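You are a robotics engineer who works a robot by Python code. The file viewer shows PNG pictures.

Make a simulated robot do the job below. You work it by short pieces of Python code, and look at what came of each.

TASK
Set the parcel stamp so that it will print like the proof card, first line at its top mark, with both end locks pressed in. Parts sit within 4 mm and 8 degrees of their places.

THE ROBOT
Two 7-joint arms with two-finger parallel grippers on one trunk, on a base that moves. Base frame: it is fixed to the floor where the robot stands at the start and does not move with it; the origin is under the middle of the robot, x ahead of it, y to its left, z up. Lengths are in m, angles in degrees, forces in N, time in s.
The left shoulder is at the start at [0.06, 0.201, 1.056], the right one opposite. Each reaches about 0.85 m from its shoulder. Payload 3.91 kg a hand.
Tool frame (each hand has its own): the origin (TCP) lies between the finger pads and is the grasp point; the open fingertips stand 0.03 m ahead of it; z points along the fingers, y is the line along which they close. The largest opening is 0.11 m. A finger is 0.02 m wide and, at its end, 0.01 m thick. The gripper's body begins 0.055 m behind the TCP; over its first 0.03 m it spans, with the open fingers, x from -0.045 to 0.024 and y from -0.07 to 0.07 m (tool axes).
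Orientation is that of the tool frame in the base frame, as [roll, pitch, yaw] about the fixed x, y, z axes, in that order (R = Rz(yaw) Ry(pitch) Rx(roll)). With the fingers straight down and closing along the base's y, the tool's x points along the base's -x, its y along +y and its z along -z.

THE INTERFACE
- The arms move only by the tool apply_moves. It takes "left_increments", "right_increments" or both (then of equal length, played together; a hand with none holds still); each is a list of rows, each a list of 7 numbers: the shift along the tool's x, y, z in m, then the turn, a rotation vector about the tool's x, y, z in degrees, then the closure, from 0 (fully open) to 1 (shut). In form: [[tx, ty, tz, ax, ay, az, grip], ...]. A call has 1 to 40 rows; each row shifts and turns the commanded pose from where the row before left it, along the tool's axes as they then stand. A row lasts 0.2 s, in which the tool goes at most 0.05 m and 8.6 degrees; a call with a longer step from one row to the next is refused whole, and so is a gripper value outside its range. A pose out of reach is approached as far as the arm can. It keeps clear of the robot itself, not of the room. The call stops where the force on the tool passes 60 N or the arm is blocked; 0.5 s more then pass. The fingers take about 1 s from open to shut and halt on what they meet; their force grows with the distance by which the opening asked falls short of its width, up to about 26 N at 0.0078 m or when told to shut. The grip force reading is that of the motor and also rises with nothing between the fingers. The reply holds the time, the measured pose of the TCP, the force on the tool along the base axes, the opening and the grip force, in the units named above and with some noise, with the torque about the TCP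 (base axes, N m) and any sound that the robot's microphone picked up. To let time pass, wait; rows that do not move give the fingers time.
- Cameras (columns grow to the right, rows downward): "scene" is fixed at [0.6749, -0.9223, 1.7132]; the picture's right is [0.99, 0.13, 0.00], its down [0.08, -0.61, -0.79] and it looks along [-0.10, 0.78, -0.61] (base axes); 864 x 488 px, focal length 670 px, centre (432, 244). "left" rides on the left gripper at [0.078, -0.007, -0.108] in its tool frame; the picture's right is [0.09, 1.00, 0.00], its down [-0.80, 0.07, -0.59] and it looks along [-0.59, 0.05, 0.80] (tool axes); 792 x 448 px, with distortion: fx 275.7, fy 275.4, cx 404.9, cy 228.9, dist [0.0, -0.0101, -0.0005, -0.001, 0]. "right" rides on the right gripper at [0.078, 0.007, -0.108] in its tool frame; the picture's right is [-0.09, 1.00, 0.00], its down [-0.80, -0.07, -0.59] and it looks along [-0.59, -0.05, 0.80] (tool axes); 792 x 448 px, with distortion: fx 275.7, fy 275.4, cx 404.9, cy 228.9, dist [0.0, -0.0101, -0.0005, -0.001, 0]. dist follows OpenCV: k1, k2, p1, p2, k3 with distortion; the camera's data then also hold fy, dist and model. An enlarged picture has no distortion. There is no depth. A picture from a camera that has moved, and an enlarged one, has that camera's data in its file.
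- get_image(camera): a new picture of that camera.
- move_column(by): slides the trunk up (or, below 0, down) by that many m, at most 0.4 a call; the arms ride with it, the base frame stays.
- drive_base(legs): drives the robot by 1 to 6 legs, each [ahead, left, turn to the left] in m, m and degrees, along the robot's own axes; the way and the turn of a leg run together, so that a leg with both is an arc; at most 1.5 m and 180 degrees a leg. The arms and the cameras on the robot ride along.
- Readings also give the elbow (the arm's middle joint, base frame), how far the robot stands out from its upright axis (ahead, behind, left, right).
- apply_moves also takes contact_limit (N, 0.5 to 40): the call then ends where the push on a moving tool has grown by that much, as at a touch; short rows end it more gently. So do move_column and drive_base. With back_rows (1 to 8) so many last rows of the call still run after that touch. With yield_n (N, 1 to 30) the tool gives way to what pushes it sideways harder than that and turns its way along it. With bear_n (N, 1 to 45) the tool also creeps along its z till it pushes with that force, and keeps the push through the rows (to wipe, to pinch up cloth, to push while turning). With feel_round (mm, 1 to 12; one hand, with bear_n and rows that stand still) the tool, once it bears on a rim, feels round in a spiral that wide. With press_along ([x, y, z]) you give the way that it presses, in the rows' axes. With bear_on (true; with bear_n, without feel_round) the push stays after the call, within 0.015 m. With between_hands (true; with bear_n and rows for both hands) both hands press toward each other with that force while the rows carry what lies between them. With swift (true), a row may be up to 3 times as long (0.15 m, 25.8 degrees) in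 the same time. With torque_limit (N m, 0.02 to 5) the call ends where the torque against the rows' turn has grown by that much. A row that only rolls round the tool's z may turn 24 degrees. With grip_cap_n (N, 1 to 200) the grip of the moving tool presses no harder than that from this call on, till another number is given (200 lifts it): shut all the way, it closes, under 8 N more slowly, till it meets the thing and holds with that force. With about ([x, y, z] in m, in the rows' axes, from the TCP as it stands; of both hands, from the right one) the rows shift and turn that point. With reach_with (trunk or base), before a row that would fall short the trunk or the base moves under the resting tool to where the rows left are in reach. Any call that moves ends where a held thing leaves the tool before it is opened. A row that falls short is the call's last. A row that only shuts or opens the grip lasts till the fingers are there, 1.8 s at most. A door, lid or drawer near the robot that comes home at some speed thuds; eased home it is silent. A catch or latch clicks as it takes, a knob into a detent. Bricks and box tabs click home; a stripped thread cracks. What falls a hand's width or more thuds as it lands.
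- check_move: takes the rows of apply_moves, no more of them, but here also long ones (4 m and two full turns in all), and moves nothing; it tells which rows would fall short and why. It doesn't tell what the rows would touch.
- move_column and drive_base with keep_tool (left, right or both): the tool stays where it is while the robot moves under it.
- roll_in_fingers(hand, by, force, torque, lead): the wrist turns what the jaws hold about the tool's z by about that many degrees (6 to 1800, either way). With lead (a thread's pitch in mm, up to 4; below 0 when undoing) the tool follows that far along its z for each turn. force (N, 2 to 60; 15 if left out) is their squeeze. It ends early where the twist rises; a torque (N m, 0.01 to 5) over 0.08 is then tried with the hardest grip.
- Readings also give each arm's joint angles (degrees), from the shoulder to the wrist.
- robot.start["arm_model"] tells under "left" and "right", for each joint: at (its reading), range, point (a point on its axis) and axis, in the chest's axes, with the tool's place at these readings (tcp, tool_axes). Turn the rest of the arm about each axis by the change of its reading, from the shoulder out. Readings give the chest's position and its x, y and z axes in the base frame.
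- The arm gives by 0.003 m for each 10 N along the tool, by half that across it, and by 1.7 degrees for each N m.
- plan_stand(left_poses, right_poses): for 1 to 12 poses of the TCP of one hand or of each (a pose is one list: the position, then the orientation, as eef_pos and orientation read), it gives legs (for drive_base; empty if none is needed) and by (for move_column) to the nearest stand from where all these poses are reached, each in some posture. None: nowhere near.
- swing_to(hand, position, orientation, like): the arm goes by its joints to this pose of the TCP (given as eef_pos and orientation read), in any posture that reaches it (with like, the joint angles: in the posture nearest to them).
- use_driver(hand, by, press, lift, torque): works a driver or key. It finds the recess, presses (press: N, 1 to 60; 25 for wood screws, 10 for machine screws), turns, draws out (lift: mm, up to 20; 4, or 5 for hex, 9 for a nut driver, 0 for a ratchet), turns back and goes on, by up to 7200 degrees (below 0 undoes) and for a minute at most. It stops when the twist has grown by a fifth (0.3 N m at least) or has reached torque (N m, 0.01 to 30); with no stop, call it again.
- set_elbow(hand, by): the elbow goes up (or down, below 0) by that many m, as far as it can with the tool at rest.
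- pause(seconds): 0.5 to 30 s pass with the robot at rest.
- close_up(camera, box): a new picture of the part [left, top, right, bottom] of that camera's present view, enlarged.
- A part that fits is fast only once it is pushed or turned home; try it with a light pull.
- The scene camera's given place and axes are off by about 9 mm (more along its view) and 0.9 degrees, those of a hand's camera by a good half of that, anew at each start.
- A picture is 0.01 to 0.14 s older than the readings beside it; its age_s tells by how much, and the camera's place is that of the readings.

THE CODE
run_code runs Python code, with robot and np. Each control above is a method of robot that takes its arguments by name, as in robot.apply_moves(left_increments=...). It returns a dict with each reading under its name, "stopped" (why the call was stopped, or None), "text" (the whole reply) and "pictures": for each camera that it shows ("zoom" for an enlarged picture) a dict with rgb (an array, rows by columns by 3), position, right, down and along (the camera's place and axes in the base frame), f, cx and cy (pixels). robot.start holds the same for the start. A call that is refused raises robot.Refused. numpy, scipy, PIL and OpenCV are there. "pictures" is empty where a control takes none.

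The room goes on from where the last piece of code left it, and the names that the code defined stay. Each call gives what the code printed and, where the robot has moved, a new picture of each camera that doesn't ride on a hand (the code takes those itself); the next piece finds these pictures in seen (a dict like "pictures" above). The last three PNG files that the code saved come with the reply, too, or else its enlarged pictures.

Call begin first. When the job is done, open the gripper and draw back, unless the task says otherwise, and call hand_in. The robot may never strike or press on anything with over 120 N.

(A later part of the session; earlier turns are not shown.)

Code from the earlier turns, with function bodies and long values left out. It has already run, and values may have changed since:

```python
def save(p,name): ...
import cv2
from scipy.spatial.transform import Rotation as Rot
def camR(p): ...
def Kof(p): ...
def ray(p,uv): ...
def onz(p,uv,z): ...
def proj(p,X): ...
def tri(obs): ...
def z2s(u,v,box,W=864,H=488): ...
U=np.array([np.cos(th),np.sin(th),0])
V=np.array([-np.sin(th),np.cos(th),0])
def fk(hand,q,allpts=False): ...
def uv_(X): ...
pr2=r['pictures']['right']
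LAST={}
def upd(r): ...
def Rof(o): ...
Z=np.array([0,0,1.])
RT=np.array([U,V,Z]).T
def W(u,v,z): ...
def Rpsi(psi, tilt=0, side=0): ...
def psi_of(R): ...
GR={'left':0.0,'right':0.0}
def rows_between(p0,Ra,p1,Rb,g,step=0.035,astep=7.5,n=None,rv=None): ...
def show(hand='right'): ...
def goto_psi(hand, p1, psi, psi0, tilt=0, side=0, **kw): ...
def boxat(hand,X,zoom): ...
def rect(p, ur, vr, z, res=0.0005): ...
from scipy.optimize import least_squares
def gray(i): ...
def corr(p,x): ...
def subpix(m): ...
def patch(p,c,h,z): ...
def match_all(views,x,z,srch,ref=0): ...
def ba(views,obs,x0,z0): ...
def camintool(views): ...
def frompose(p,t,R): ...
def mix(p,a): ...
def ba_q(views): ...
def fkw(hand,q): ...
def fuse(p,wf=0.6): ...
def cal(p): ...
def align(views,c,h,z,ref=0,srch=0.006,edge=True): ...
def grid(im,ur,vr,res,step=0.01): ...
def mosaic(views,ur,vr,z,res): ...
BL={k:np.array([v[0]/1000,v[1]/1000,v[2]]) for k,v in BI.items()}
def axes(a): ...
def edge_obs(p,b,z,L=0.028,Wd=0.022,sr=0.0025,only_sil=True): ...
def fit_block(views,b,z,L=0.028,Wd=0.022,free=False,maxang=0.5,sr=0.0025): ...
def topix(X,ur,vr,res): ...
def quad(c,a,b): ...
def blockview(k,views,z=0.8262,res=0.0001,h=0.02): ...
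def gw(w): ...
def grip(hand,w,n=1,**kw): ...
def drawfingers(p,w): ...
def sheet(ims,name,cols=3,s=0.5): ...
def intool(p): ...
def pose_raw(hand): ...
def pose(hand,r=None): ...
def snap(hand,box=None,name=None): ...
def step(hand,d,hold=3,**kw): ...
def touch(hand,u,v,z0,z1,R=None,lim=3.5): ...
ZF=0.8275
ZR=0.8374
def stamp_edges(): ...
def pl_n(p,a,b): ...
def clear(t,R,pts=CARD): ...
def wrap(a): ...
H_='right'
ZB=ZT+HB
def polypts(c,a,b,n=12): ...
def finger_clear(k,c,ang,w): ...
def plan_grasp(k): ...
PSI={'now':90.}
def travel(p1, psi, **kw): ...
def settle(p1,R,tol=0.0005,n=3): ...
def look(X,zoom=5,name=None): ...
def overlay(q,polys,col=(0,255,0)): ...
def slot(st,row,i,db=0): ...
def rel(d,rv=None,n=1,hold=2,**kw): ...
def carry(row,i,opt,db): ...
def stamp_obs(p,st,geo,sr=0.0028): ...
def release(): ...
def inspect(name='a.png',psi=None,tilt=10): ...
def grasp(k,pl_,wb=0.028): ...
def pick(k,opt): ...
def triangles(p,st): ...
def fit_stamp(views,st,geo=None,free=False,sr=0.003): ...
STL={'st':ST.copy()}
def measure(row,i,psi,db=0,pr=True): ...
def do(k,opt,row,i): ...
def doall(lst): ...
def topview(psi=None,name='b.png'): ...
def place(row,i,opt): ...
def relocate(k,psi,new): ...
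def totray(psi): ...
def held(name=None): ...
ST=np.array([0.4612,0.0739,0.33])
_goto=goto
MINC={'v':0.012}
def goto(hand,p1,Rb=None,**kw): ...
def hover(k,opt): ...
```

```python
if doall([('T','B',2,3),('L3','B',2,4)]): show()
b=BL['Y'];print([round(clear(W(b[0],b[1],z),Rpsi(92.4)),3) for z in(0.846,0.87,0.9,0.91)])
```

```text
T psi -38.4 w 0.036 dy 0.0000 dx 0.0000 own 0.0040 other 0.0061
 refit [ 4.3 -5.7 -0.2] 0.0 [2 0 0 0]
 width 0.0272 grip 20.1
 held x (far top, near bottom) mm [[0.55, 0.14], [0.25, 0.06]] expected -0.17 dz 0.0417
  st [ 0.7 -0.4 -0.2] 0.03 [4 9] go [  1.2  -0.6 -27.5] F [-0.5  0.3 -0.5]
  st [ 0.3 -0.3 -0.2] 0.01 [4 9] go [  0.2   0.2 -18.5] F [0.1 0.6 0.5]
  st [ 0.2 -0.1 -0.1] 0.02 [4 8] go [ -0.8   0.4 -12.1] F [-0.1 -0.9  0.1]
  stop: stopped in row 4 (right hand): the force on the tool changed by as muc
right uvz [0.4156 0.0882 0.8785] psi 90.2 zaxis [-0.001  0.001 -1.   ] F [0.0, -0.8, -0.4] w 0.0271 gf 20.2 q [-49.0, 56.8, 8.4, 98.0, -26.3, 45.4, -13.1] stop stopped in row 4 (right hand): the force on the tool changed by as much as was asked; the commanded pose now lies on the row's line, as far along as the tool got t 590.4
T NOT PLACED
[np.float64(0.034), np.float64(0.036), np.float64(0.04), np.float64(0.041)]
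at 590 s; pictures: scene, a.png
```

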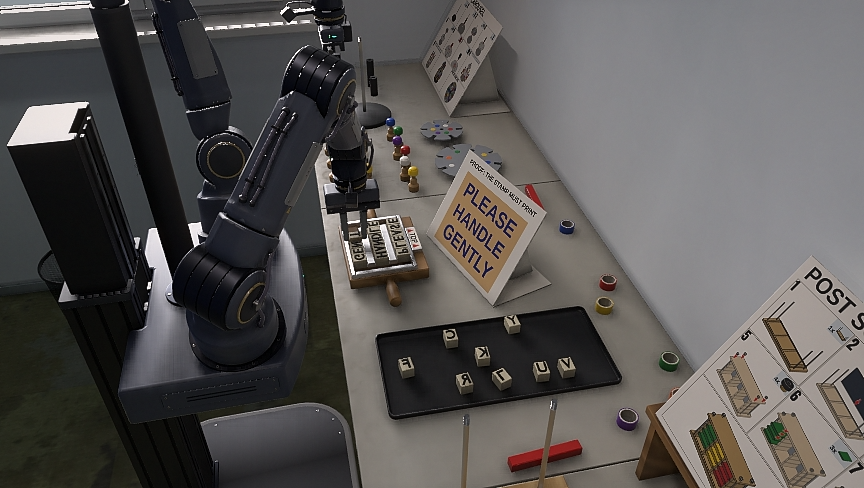

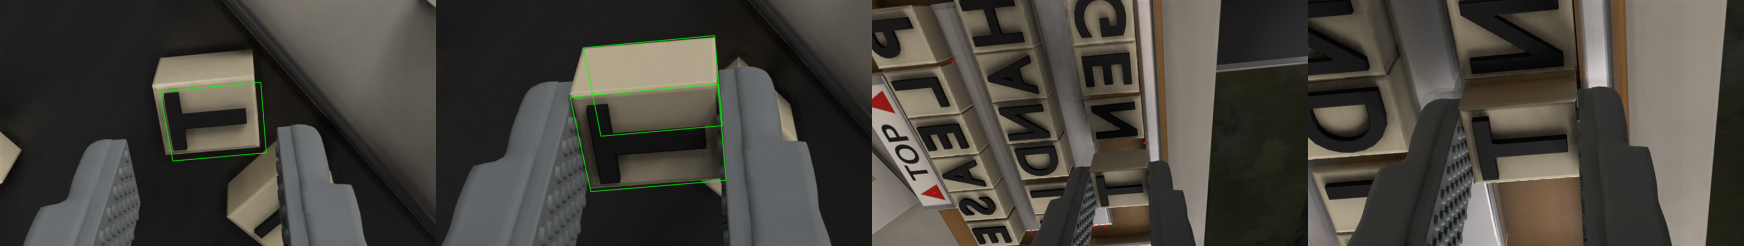

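```python
t,R=pose(H_);q6=look(t+R@np.array([0,0,0.03]),4.5);d,rv,I,nn,q=measure(2,3,90,0.0025)
def stamplines(st,z=ZR-0.0014):
    a,b=axes(st[2]);c=W(st[0],st[1],z);L_=[]
    for s in(1,-1): L_.append(quad(c+a*s*0.023,a*0.0085,b*0.0675))
    L_.append(quad(c,a*0.0605,b*0.086));L_.append(quad(c,a*0.0695,b*0.096));return L_
def densify(P_,n=40): return np.vstack([np.linspace(P_[i],P_[(i+1)%len(P_)],n) for i in range(len(P_))])
sheet([q6['rgb'],overlay(q6,[densify(p) for p in stamplines(STL['st'])]),I,overlay(q,[densify(p) for p in stamplines(STL['st'])])],'a.png',cols=2,s=1)
```

```text
st [ 0.1 -0.1 -0.1] 0.02 [4 9] go [-0.5 -0.7 -9. ] F [-0.3 -0.8 -0.4]
at 590 s; pictures: a.png
```

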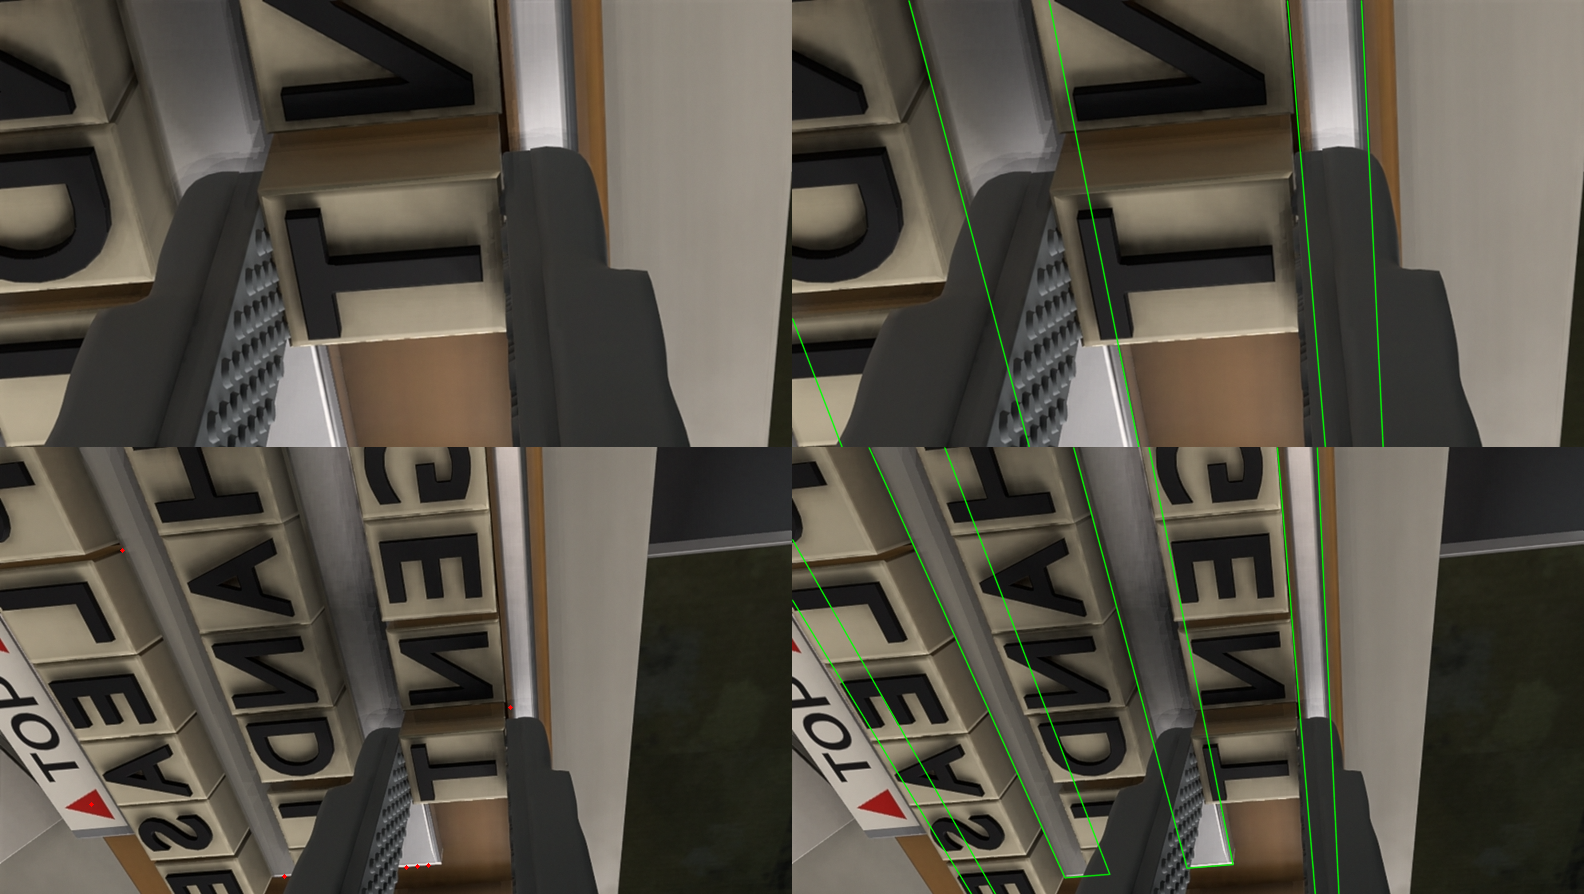

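```python
rel(Z*0.002-U*0.0008,n=1)
d,rv,I,nn,q=measure(2,3,90,0.002)
r=rel(d*[1,1,1]+Z*0.006-U*0.0002,n=4,contact_limit=6);print(r['stopped'])
d,rv,I,nn,q=measure(2,3,90,0.002)
t,R=pose(H_);q6=look(t+R@np.array([0,0,0.03]),4.5,'a.png')
```

```text
st [ 0.6  0.6 -0.2] 0.01 [4 9] go [  0.2  -0.9 -11.2] F [-0.4 -0.7  0.1]
None
  st [ 1.4 -0.5 -0.1] 0.04 [4 9] go [ 0.  -0.4 -6.1] F [-1.7  0.5 -0.2]
at 592 s; pictures: scene, a.png
```

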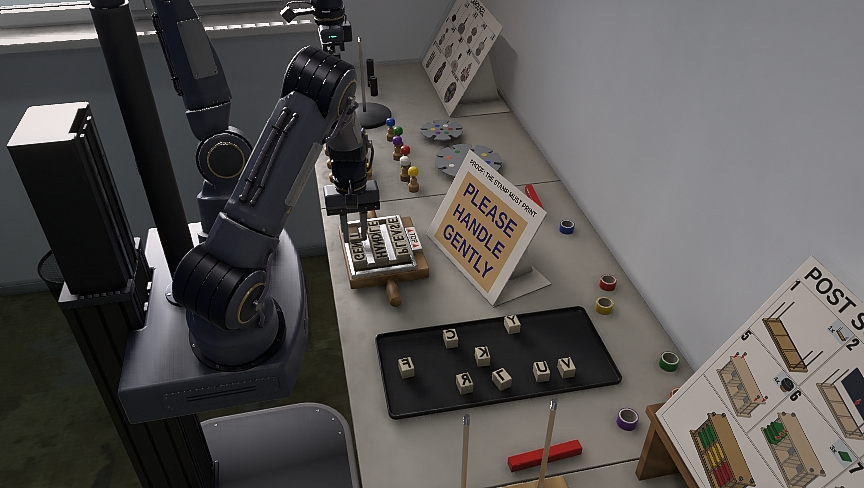

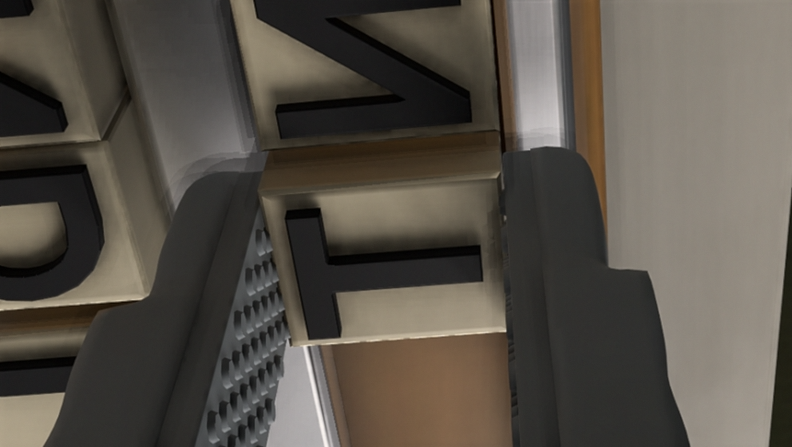

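```python
def go_(row,i,psi,h,db,lim=6,kr=1.0,n=3):
    d,rv,I,nn,q=measure(row,i,psi,db)
    r=rel(d+Z*h,rv*kr,n=n,contact_limit=lim)
    if r['stopped']: print('  stop:',r['stopped'][:70])
    return r['stopped'],I
def finish(row,i,psi,db):
    s,I=go_(row,i,psi,0.0025,db,6,0.3)
    if s: return False,[I,look(pose(H_)[0]-Z*0.03,4)['rgb']]
    s,I=go_(row,i,psi,0.0008,0.0003 if i<5 else 0,6,0)
    for j in range(2):
        d,rv,I,nn,q=measure(row,i,psi,0);fz=LAST[H_+'_force'][2]
        if d@V<-0.0008 or (d[2]<-0.0006 and fz<2):
            rel(V*min(d@V,0)*0.6+Z*(min(d[2],0) if fz<2 else 0),n=2,contact_limit=5)
        else: break
    t,R=pose(H_);I2=look(t+R@np.array([0,0,0.03]),4)['rgb']
    ok=abs(d[2])<0.0025 and abs(d@V)<0.002
    if ok: release()
    return ok,[I,I2]
def place(row,i,opt):
    db=0.0025 if i>0 else 0.0005
    psi=carry(row,i,opt,db)
    s,I=go_(row,i,psi,0.019,db)
    if not s: s,I=go_(row,i,psi,0.012,db,6,0.7)
    if s: return False,[I,look(pose(H_)[0]-Z*0.03,4)['rgb']]
    for j in range(3):
        s,I=go_(row,i,psi,0.0065,db,6,0.5)
        if not s: break
        d,rv,I,nn,q=measure(row,i,psi,db);rel(Z*0.002+U*(d@U)*1.3,n=1)
    if s: return False,[I,look(pose(H_)[0]-Z*0.03,4)['rgb']]
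    return finish(row,i,psi,db)
ok,im=finish(2,3,90,0.002);print(ok);sheet(im,'b.png',cols=2,s=0.7)
if ok: doall([('L3','B',2,4)])
```

```text
st [ 1.3 -0.5 -0.1] 0.04 [4 9] go [-0.  -0.5 -6.1] F [-1.7  0.5 -0.2]
  st [ 0.5  0.1 -0.1] 0.0 [3 9] go [ 0.5 -1.6 -1.8] F [-0.4 -0.1 -0.8]
  st [ 0.9  0.4 -0.2] 0.03 [3 8] go [ 0.4  0.8 -1.5] F [-2.2 -0.1  0.2]
  st [ 0.5 -0.1 -0. ] 0.02 [3 8] go [ 0.   0.3 -1. ] F [-2.7  0.3  0.9]
True
L3 psi 15.8 w 0.036 dy 0.0000 dx 0.0000 own 0.0040 other 0.0167
 refit [ 0.7 -0.8 -0.1] 0.02 [4 0 4 0]
 width 0.0272 grip 20.8
 held x (far top, near bottom) mm [[-1.1, 2.25], [-1.35, 0.06]] expected -0.3 dz 0.0423
  st [-0.3 -1.   0.1] 0.01 [4 7] go [ -0.8  -1.8 -28.7] F [-0.1 -0.6 -0.3]
  st [-0.3 -0.1 -0.1] 0.02 [3 8] go [ -1.5   1.5 -19.9] F [ 0.3 -0.5  0.5]
  st [ 0.2  0.5 -0.3] 0.1 [4 9] go [ -0.8   0.3 -11.1] F [-0.4  0.   0.1]
  st [ 0.6  0.4 -0.2] 0.07 [3 8] go [ 0.5 -0.8 -6.7] F [-0.6 -0.6 -0.3]
  st [-0.4 -0.6 -0.1] 0.04 [3 9] go [-0.2 -2.3 -2.8] F [-2.5  0.2 -0.1]
  st [ 0.6  0.  -0.2] 0.04 [3 9] go [ 0.2  0.1 -0.8] F [-2.1  0.5 -0.1]
  st [ 0.6  0.1 -0.2] 0.03 [3 9] go [ 0.2  0.2 -0.8] F [-1.4  0.5  0.5]
L3 placed
at 629 s; pictures: scene, b.png, a.png
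```

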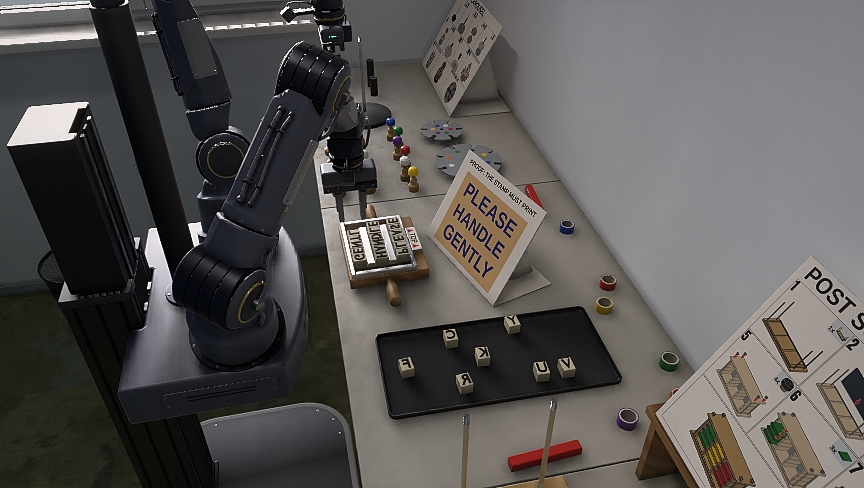

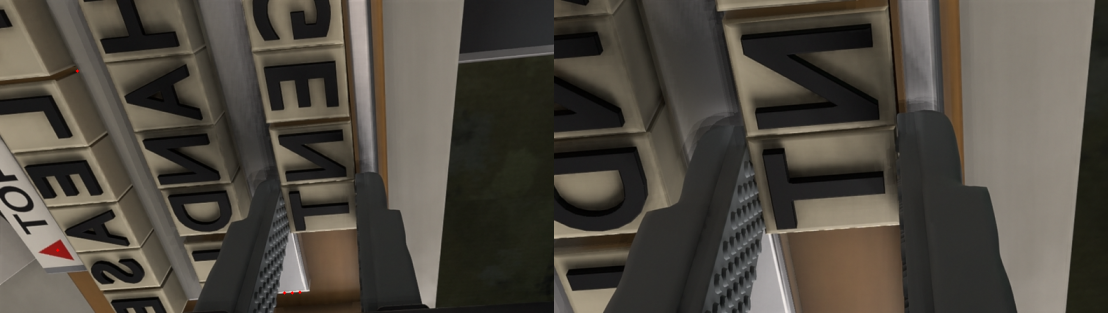

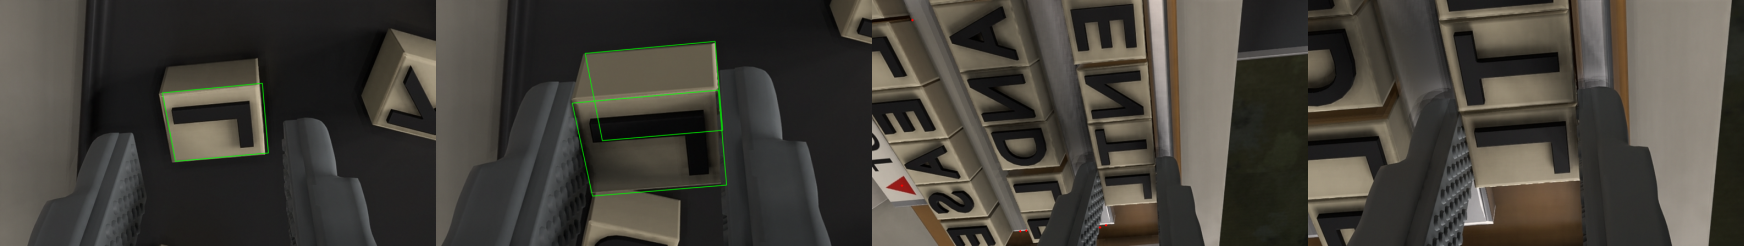

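```python
totray(92.4);travel(W(0.66,-0.26,0.92),92.4,quiet=True)
ims=relocate('Y',92.4,(0.665,-0.27,92.4));sheet(ims,'a.png',cols=2,s=1)
```

```text
right uvz [ 0.68   -0.2079  0.8461] psi 92.4 zaxis [-0.002 -0.005 -1.   ] F [-0.7, -0.5, 0.4] w 0.0208 gf 19.9 q [-3.8, 55.1, 3.5, 79.0, -29.7, 52.2, -66.2] stop None t 640.3
right uvz [ 0.6641 -0.2695  0.8458] psi 92.3 zaxis [ 0.001 -0.007 -1.   ] F [0.0, -0.5, -1.1] w 0.0208 gf 20.4 q [2.4, 50.2, 2.8, 84.4, -30.5, 49.3, -71.5] stop None t 644.4
at 647 s; pictures: scene, a.png
```

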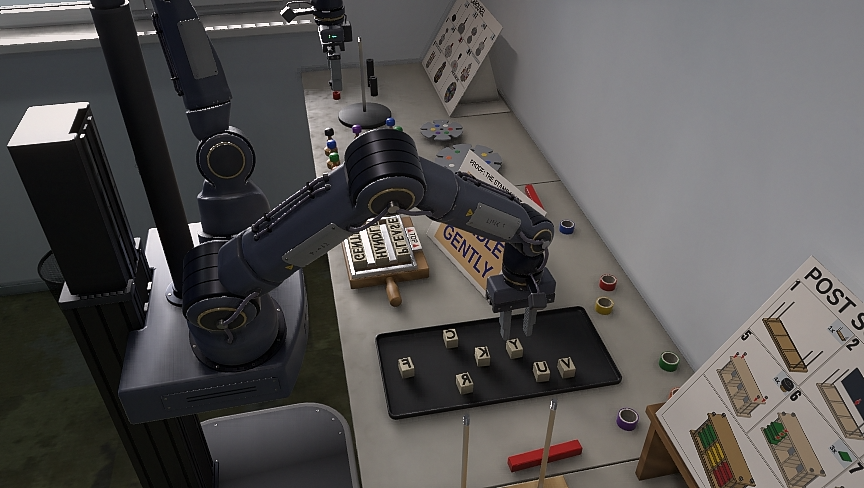

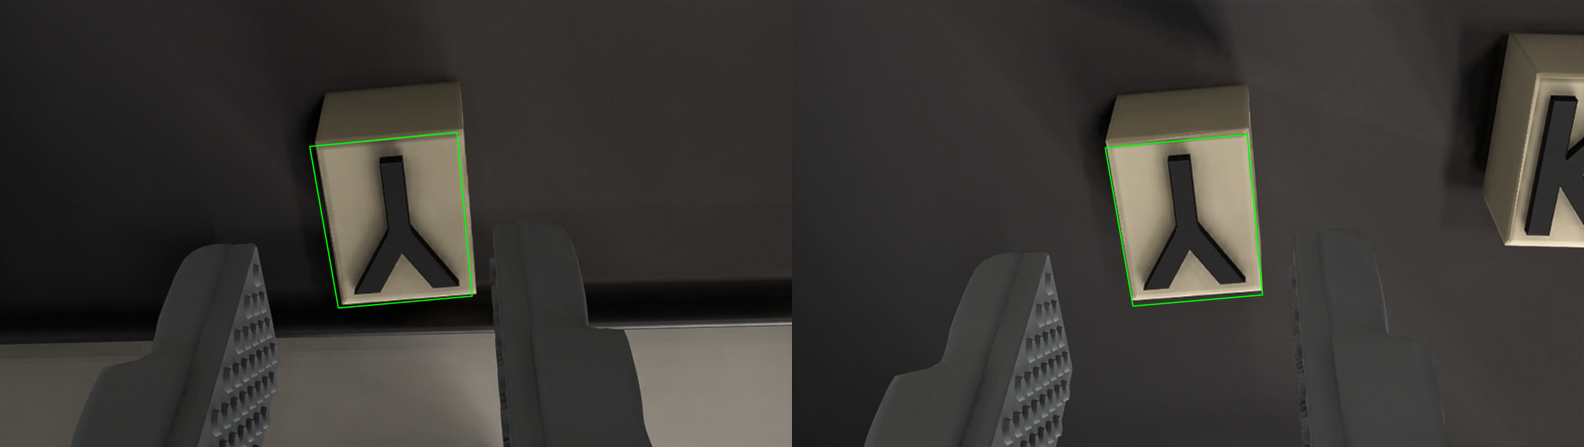

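```python
BL['Y'][:2]+=[-0.0003,-0.0008]
if doall([('Y','A',2,5)]): q,st=topview()
```

```text
Y psi 2.4 w 0.036 dy 0.0000 dx 0.0000 own 0.0040 other 0.0234
 refit [ 0.1  0.3 -0.6] 0.1 [4 4 0 4]
 width 0.0271 grip 20.9
 held x (far top, near bottom) mm [[1.3, 0.06], [1.25, 0.05]] expected 1.27 dz 0.0413
  st [ 0.8 -1.3 -0.4] 0.14 [ 4 21] go [ -0.2  -1.6 -30.2] F [-0.1  0.9 -0.4]
  st [-0.  -1.5 -0.2] 0.09 [ 4 21] go [  0.7   0.5 -18.1] F [ 0.4  0.1 -0.3]
  st [ 0.3 -1.4 -0.2] 0.1 [ 2 16] go [ -0.2  -0.9 -11.5] F [-2.1  0.4 -0.4]
  st [-0.2 -0.9 -0.3] 0.08 [ 2 16] go [ 0.5  0.4 -6.1] F [ 0.3 -0.1 -1. ]
  st [-0.5 -1.1 -0.1] 0.09 [ 2 16] go [ 0.  -2.1 -2.3] F [-2.9  0.2  0.4]
  st [-0.4 -1.  -0.3] 0.08 [ 2 16] go [ 0.1  0.6 -1.3] F [-1.7  0.8 -0.4]
  st [-0.4 -1.   0. ] 0.11 [ 2 16] go [-0.5 -0.5  0.3] F [ 0.6 -1.   1.9]
Y placed
stamp [-0.38 -0.18  0.03] 0.11 [ 5 22]
at 674 s; pictures: scene, a.png, b.png
```

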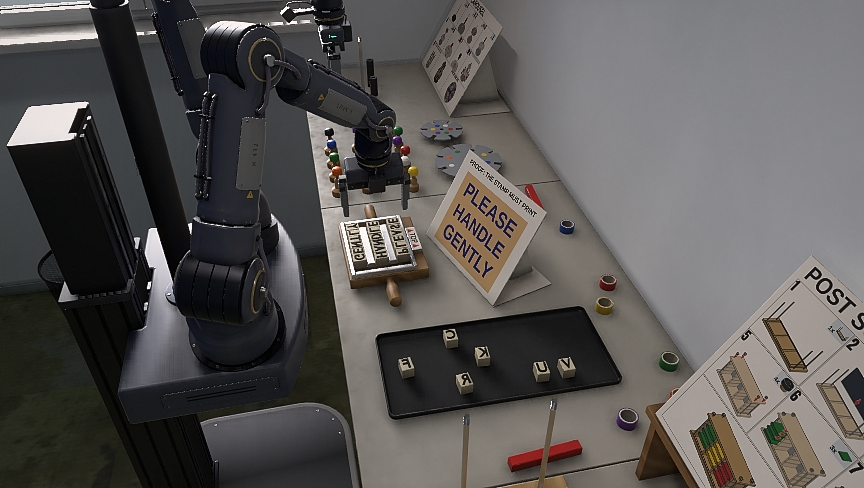

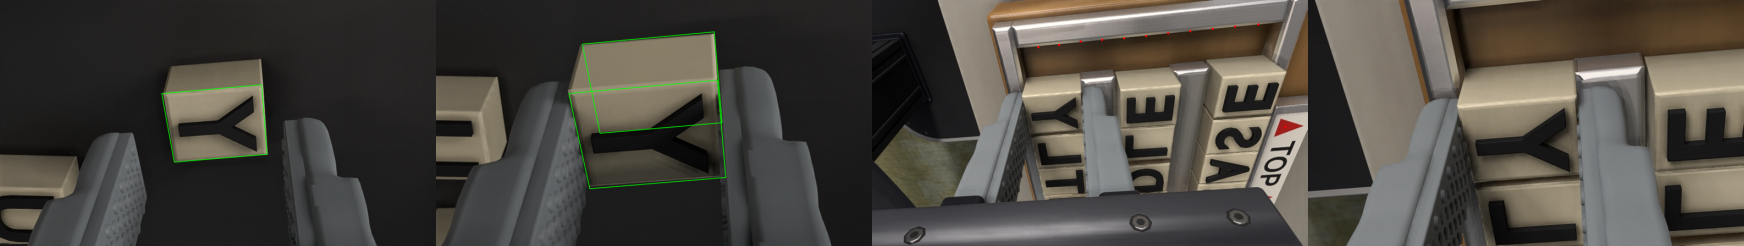

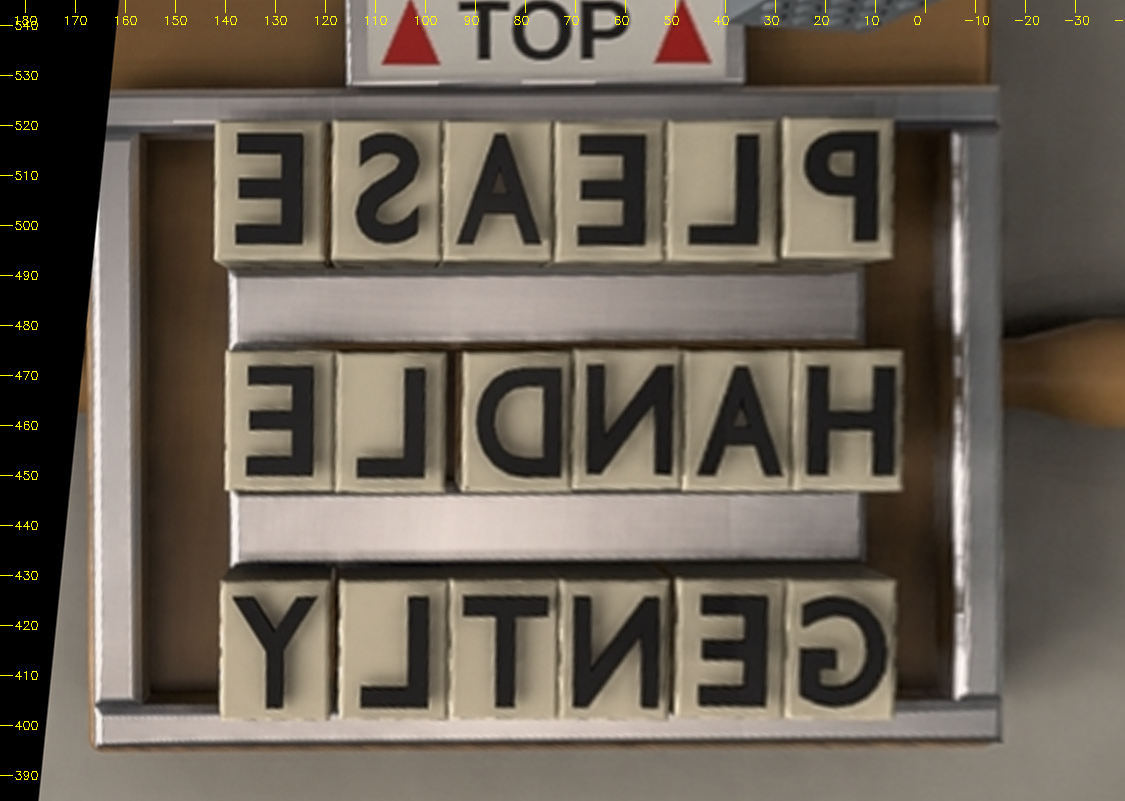

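```python
goto(H_,W(0.46,0.03,1.0),Rpsi(-90),quiet=True)
travel(W(0.52,-0.30,1.0),-90,quiet=True)
LV=[];LF=[]
for u,v,z,psi,tilt in [(0.60,-0.44,1.0,-90,0),(0.70,-0.44,0.96,-90,0),(0.66,-0.43,0.90,-90,-10),(0.57,-0.42,0.93,-45,0)]:
    goto(H_,W(u,v,z),Rpsi(psi,tilt),hold=3);PSI['now']=psi
    LF.append(cal(snap(H_)));LV.append(look(W(0.65,-0.5,0.81),2.5))
sheet([x['rgb'] for pr_ in zip(LF,LV) for x in pr_],'a.png',cols=2,s=1)
```

```text
right uvz [ 0.5997 -0.4422  1.0007] psi -90.0 zaxis [-0.002  0.004 -1.   ] F [0.8, 0.8, -0.9] w 0.1097 gf 0.1 q [-16.6, 30.9, -47.6, 85.7, 4.8, 63.7, 63.8] stop None t 679.6
right uvz [ 0.6988 -0.438   0.9593] psi -90.0 zaxis [ 0.    -0.008 -1.   ] F [-0.2, -0.5, 0.6] w 0.1097 gf 0.0 q [-6.7, 48.5, -41.5, 63.0, 11.6, 68.9, 65.5] stop None t 681.2
right uvz [ 0.6603 -0.4291  0.9004] psi -89.9 zaxis [ 0.001 -0.166 -0.986] F [-0.6, 0.0, 0.0] w 0.1097 gf 0.0 q [-15.0, 50.3, -47.6, 80.4, 8.3, 51.0, 68.9] stop None t 682.7
right uvz [ 0.5725 -0.4201  0.9314] psi -45.1 zaxis [ 0.002 -0.005 -1.   ] F [-0.2, 0.0, 0.6] w 0.1097 gf 0.1 q [-9.9, 30.0, -36.2, 98.3, -2.2, 49.0, 25.7] stop None t 684.8
at 685 s; pictures: scene, a.png
```

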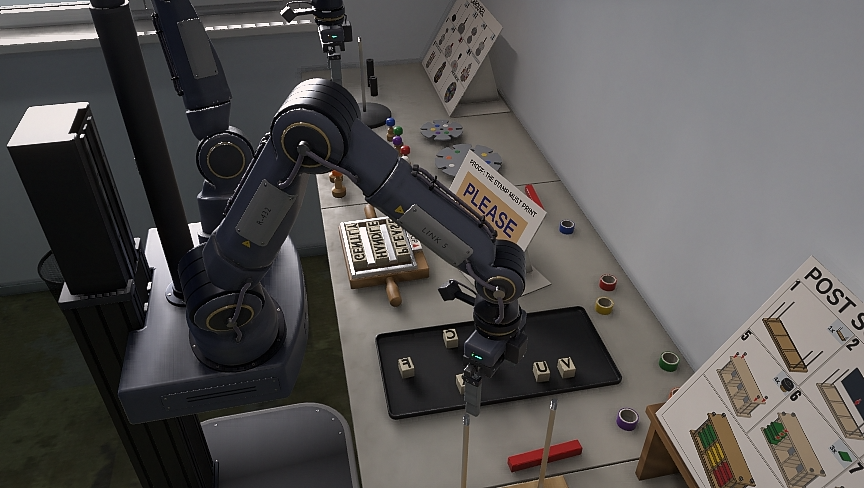

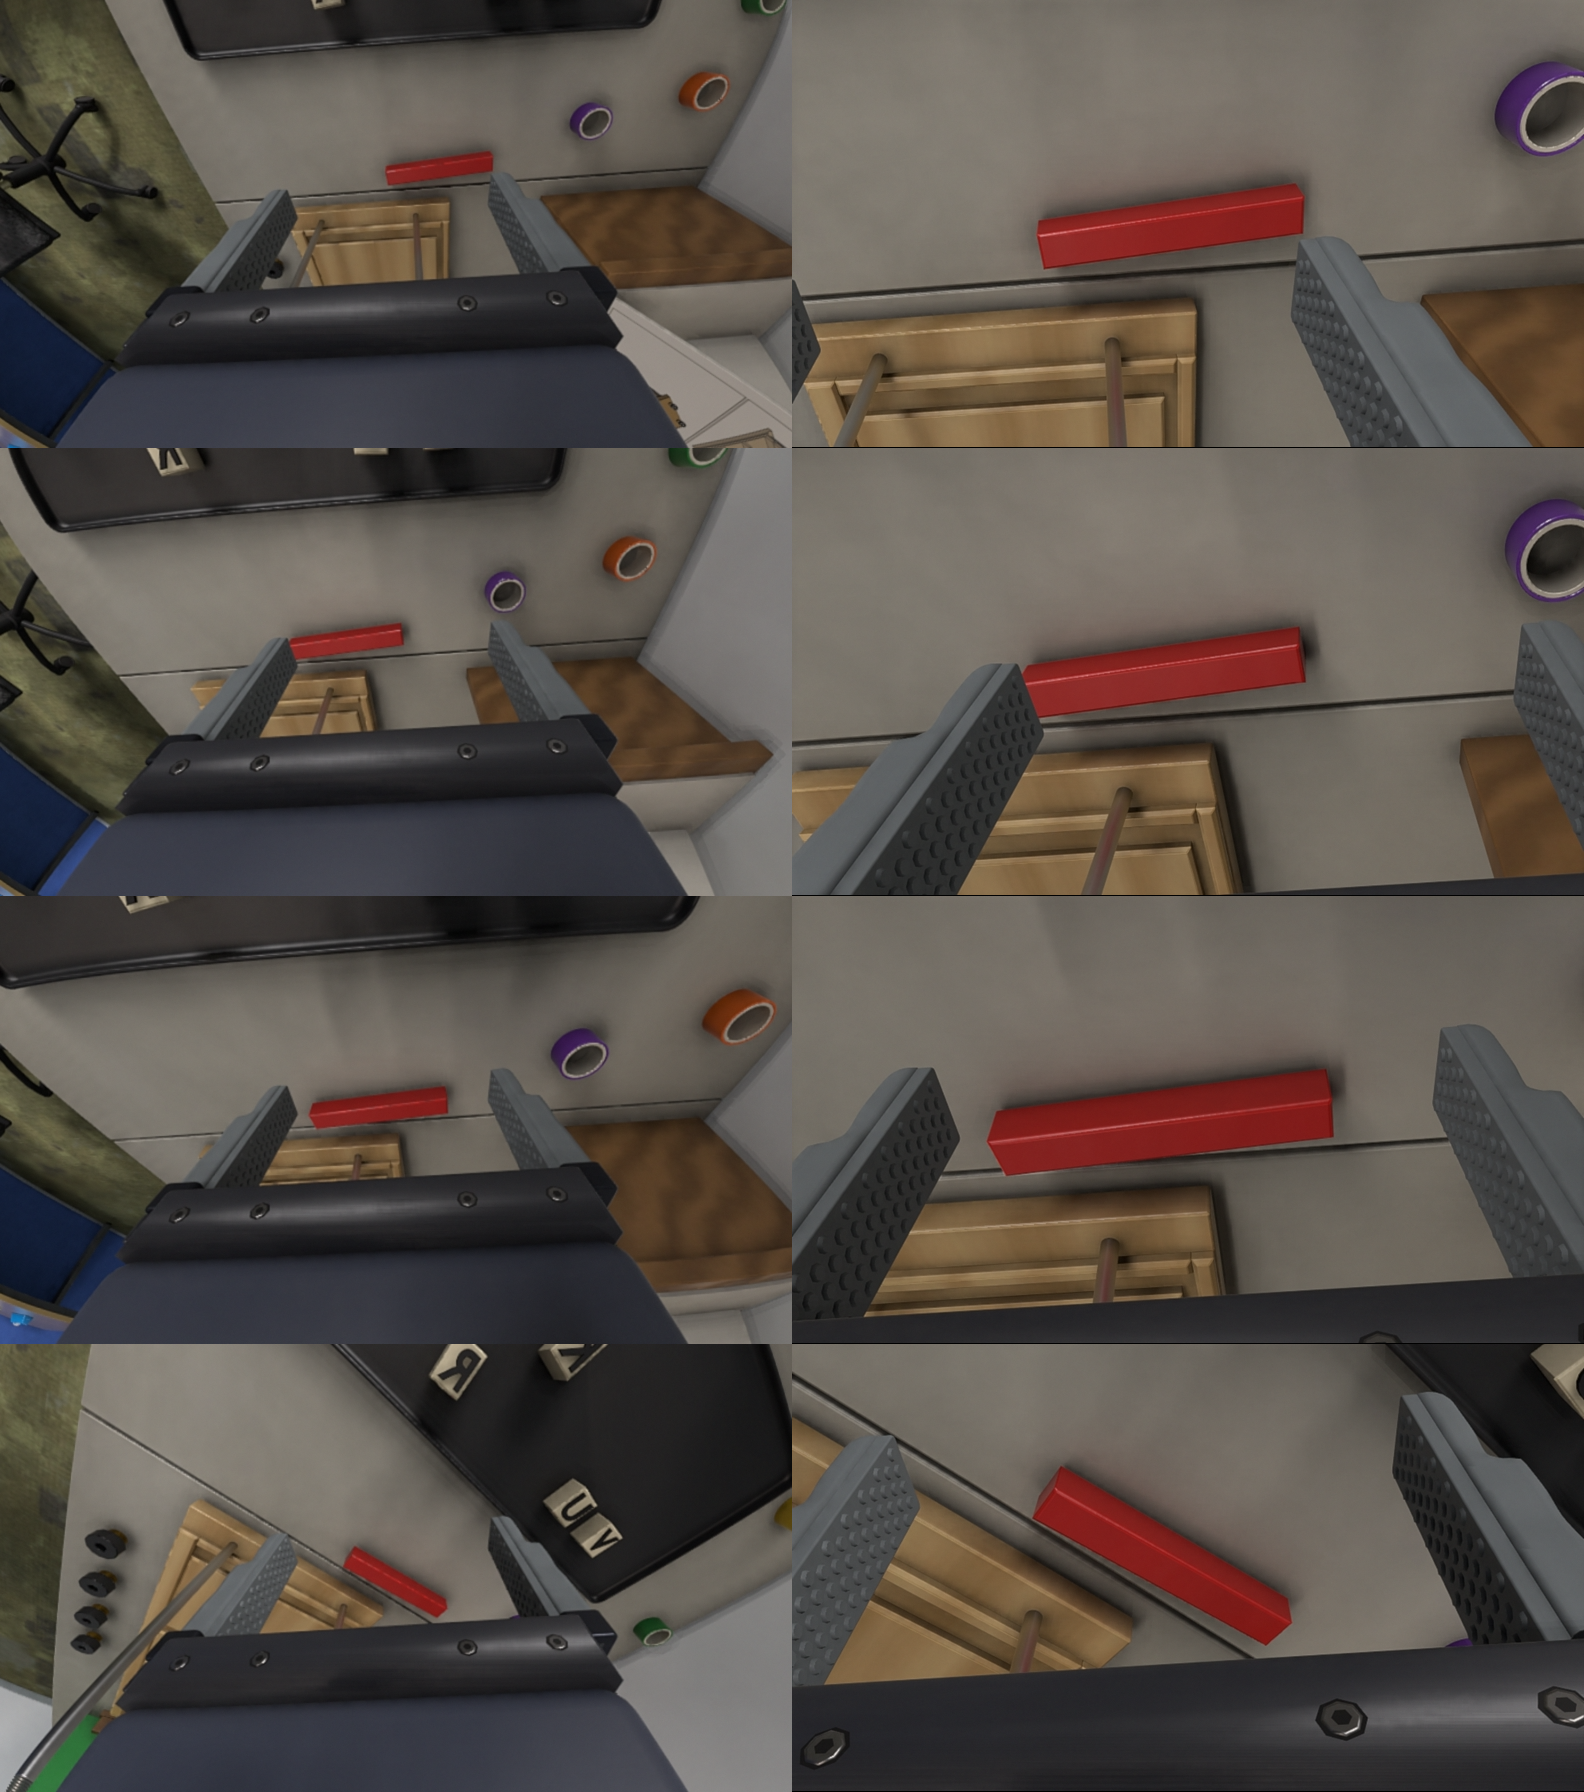

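```python
def redmask(I):
    I=I.astype(np.float32);return (I[...,0]-I[...,1])/(I[...,0]+I[...,1]+1)
def box_pts(y):
    u,v,a,L,Wd,z0,z1=y;up,lf=axes(a)
    return np.array([x+Z*z for z in(z0,z1) for x in quad(W(u,v,0),up*L/2,lf*Wd/2)])
def red_contour(q,near):
    m=(redmask(q['rgb'])>0.36).astype(np.uint8);m=cv2.morphologyEx(m,cv2.MORPH_OPEN,np.ones((3,3),np.uint8))
    cs,_=cv2.findContours(m,cv2.RETR_EXTERNAL,cv2.CHAIN_APPROX_NONE);c0=proj(q,near)[0]
    cs=[c for c in cs if len(c)>100];c=min(cs,key=lambda c:np.linalg.norm(c.reshape(-1,2).mean(0)-c0))
    return c.reshape(-1,2)[::3].astype(float)
def hull_dist(P2,pts):
    h=cv2.convexHull(P2.astype(np.float32),returnPoints=False).ravel();Hh=P2[h];c=Hh.mean(0);D=[]
    for i in range(len(Hh)):
        a,b=Hh[i],Hh[(i+1)%len(Hh)];n=np.array([b[1]-a[1],a[0]-b[0]]);n/=np.linalg.norm(n)+1e-9
        if n@(a-c)<0:n=-n
        D.append((pts-a)@n)
    return np.max(D,0)+0.5
def fit_bar(views,y0,free=(0,1,2,3,4,5,6)):
    y0=np.array(y0,float);C=[red_contour(q,box_pts(y0).mean(0)) for q in views];free=list(free)
    def f(x):
        y=y0.copy();y[free]=x;return np.concatenate([hull_dist(proj(q,box_pts(y)),c) for q,c in zip(views,C)])
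    s=least_squares(f,y0[free],loss='cauchy',f_scale=1.5,x_scale=np.array([1e-3,1e-3,1,1e-3,1e-3,1e-3,1e-3])[free]);y=y0.copy();y[free]=s.x
    return y,np.median(abs(s.fun))
def drawbar(q,y):
    P_=box_pts(y);return overlay(q,[P_[:4],P_[4:]]+[P_[[i,i+4]] for i in range(4)])
X,e=tri([(LV[0],(1039-792,238)),(LV[2],(989-792,1140-896)),(LV[3],(1062-792,1484-1344))]);print(uv_(X),e)
X,e=tri([(LV[0],(1303-792,232)),(LV[1],(1305-792,681-448)),(LV[2],(1333-792,1135-896)),(LV[3],(1268-792,1643-1344))]);print(uv_(X),e)
bar1,e=fit_bar(LV,[0.645,-0.503,3,0.119,0.018,0.80,0.818]);print(bar1,e)
sheet([drawbar(q,bar1) for q in LV],'a.png',cols=2,s=1)
Xf,e=tri([(LV[0],(1112-792,344)),(LV[1],(1125-792,793-448)),(LV[2],(1110-792,1244-896)),(LV[3],(1033-792,1616-1344))]);print('rod foot',uv_(Xf),e)
Xf2,e=tri([(LV[0],(880-792,358)),(LF[3],(233,1548-1344))]);print('rod foot2',uv_(Xf2),e)
X,e=tri([(LV[0],(1196-792,306)),(LV[1],(1215-792,752-448)),(LV[2],(1213-792,1210-896))]);print('board corner',uv_(X),e)
for z in (0.95,1.0,1.02,1.05): print(z,uv_(onz(cal({**pr2,'tcp':np.array([0.5108,-0.0186,1.085]),'Rt':Rof([180,-0.2,-160.4]),'hand':'right','q':[-23.5,9.7,5.0,107.1,-19.1,74.1,35.6]}),(52,316),z)))
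```

```text
[ 0.5823 -0.4943  0.8181] [array([-1.1, -4.8]), array([2.4, 0.6]), array([-3.6,  3.3])]
[ 0.7014 -0.504   0.8193] [array([-1.6, -1.4]), array([1.3, 1.8]), array([-0.2, -0.1]), array([0.6, 0.3])]
[ 0.6415 -0.5001  3.003   0.1196  0.0172  0.8016  0.8187] 0.8854349619248969
rod foot [ 0.6108 -0.5572  0.818 ] [array([-1.6, -1.1]), array([0.8, 2.5]), array([ 0.2, -0.2]), array([ 1.5, -0.7])]
rod foot2 [ 0.4935 -0.552   0.8242] [array([-1.5,  2.2]), array([ 1.6, -0.5])]
board corner [ 0.6553 -0.5398  0.8168] [array([ 2.3, -1.4]), array([-2.2,  4.8]), array([-0.3, -4.1])]
0.95 [ 0.6898 -0.7131  0.95  ]
1.0 [ 0.6302 -0.601   1.    ]
1.02 [ 0.6064 -0.5561  1.02  ]
1.05 [ 0.5706 -0.4889  1.05  ]
at 685 s; pictures: a.png
```

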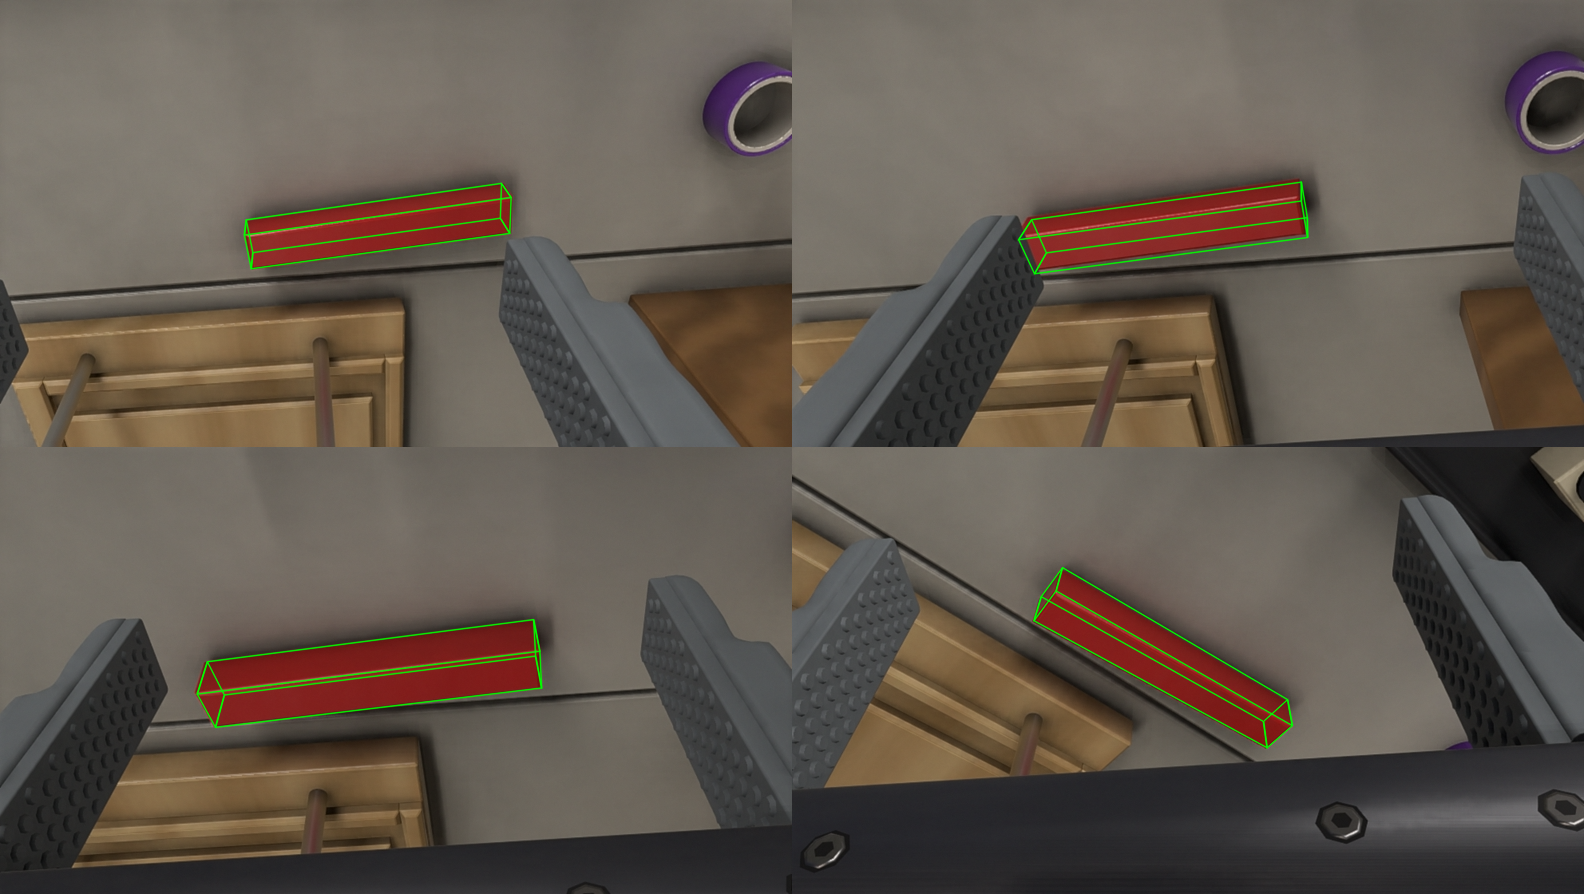

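```python
def tcp_in_stamp(zoom=1.8):
    t,R=pose(H_);X=W(ST[0]+0.035,t@V,ZR)+R[:,0]*0.03
    q=look(X,zoom);st,_,e,n,ob=fit_stamp([q],STL['st']);STL['st']=np.r_[0.4*STL['st'][:2]+0.6*st[:2],ST[2]]
    a,b=axes(st[2]);tip=q['tcp']+q['Rt'][:,2]*0.03-W(st[0],st[1],ZF)
    out=np.array([tip@a,tip@b,tip[2]]);print('  tip a,b,h',(out*1000).round(1),n,round(e,2),'st',((st-ST)*[1000,1000,1]).round(1),'F',(RT.T@LAST[H_+'_force']).round(1))
    return out,q
def SP(a_,b_,h,st=None):
    st=STL['st'] if st is None else st;a,b=axes(st[2]);return W(st[0],st[1],ZF+h)+a*a_+b*b_
def push(side,a_,w,bend=0.0666):
    # side -1: right end, pushing to the left
    psi=90*side;R=Rpsi(psi+ST[2]);GR[H_]=gw(w);b0=side*0.0845
    travel(SP(a_,b0,0.075),psi+ST[2],quiet=True);goto(H_,SP(a_,b0,0.06),R,quiet=True,hold=2)
    x,q=tcp_in_stamp()
    r=rel(U*(a_-x[0])+V*(b0-x[1])+Z*(0.0135-x[2]),n=4,contact_limit=5)
    if r['stopped']: raise RuntimeError(r['stopped'])
    x,q=tcp_in_stamp();bt=side*(bend+0.010)
    rel(V*(bt+side*0.002-x[1])+Z*(0.013-x[2]),n=4,contact_limit=5)
    for j in range(3):
        x,q=tcp_in_stamp();e=(x[1]-bt)*side
        if e<0.0004: break
        r=rel(-V*side*e*0.8,n=2,contact_limit=5)
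        if r['stopped']: print(r['stopped']);break
    I=look(pose(H_)[0]-Z*0.025,3.5)['rgb']
    rel(V*side*0.004,n=1,hold=0);rel(Z*0.035,n=2,hold=0)
    return [q['rgb'],I]
goto(H_,W(0.53,-0.33,0.96),Rpsi(-70),quiet=True);travel(W(0.47,-0.09,0.93),-90,quiet=True)
STL['st']=ST.copy()
ims=push(-1,0.023,0.036);sheet(ims,'a.png',cols=2,s=1)
```

```text
tip a,b,h [ 21.9 -84.9  29.5] [10 10] 0.04 st [ 1.6  1.3 -0.2] F [ 0.3 -0.2 -0.4]
  tip a,b,h [ 23.3 -83.   13.5] [ 9 10] 0.04 st [ 1.3  0.7 -0.1] F [ 1.  -0.5  0.4]
  tip a,b,h [ 23.7 -78.8  13.1] [11 10] 0.09 st [ 0.8  0.7 -0.1] F [ 0.8 -0.1  0.2]
  tip a,b,h [ 23.5 -76.6  13.1] [11 10] 0.03 st [ 1.2  0.6 -0.2] F [0.1 0.3 0.5]
at 696 s; pictures: scene, a.png
```

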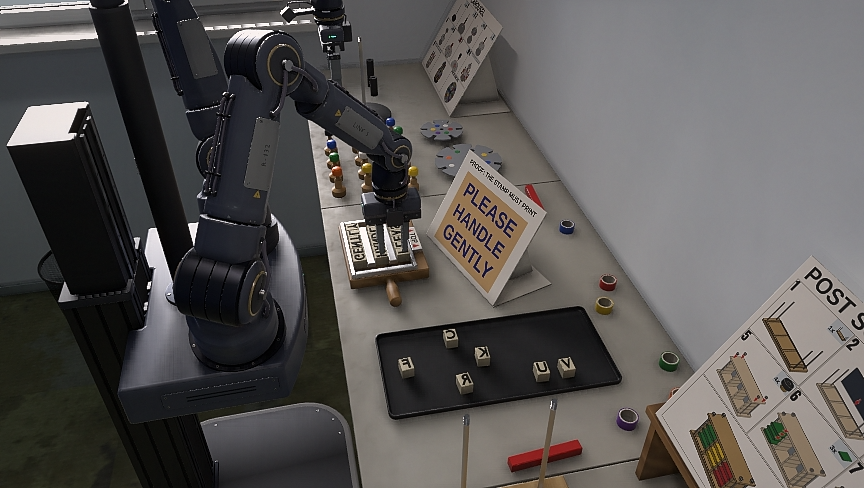

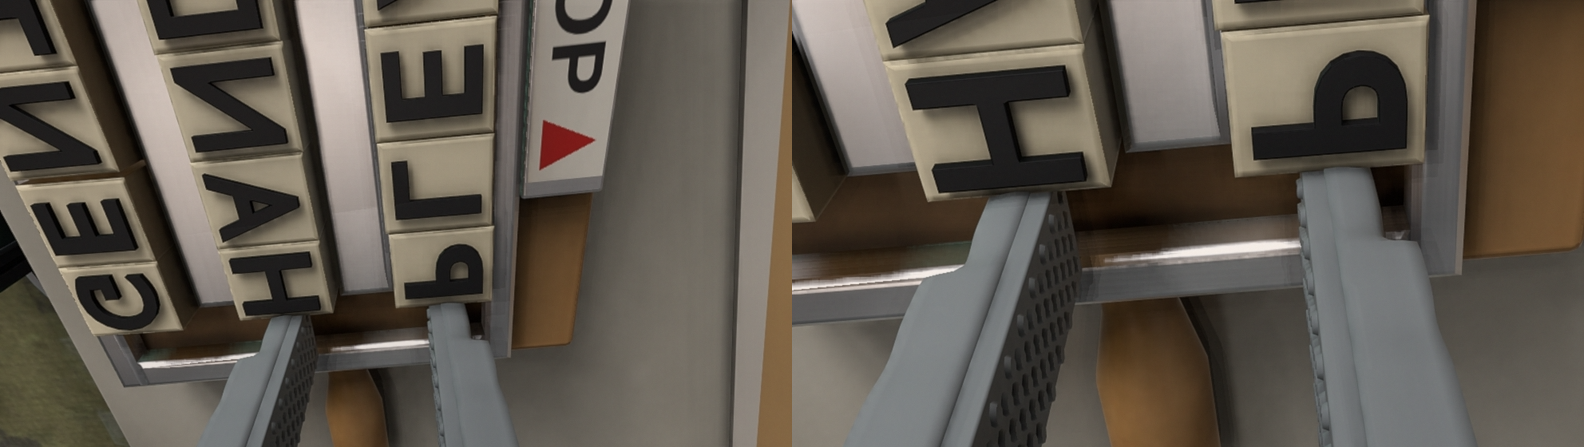

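```python
ims=push(-1,-0.023,0.036)
travel(SP(0,0,0.10),0,quiet=True);STL['st']=ST.copy()
ims+=push(1,0.0,0.082);sheet(ims,'a.png',cols=2,s=0.8)
q,st=topview()
```

```text
tip a,b,h [-23.2 -83.8  30.3] [10 11] 0.03 st [1.  0.1 0. ] F [ 0.3 -1.   0.6]
  tip a,b,h [-23.  -84.2  13.2] [8 5] 0.04 st [ 1.  -0.2 -0.1] F [ 0.6 -1.  -0.4]
  tip a,b,h [-23.3 -78.7  12.4] [11 10] 0.07 st [ 1.5 -0.4 -0.1] F [-0.2 -0.2 -0.2]
  tip a,b,h [-23.5 -76.6  13. ] [11  9] 0.03 st [ 1.2  0.1 -0.1] F [0.  0.3 0.2]
  tip a,b,h [-1.4 84.  30.1] [0 6] 0.1 st [-0.  -0.1 -0.8] F [ 0.7  0.2 -0.7]
  tip a,b,h [ 0.6 85.  12.7] [0 6] 0.1 st [ 0.   0.5 -0.9] F [-0.3  0.2  0.1]
  tip a,b,h [ 1.3 77.7 13.7] [5 6] 0.18 st [-1.3  0.7 -1.9] F [0.2 0.3 0.2]
  tip a,b,h [ 0.1 76.3 13.7] [4 6] 0.33 st [-1.3  1.1 -2.9] F [ 0.5 -0.4  0.7]
stamp [ 0.19  0.13 -0.15] 0.09 [ 4 22]
at 715 s; pictures: scene, a.png, b.png
```

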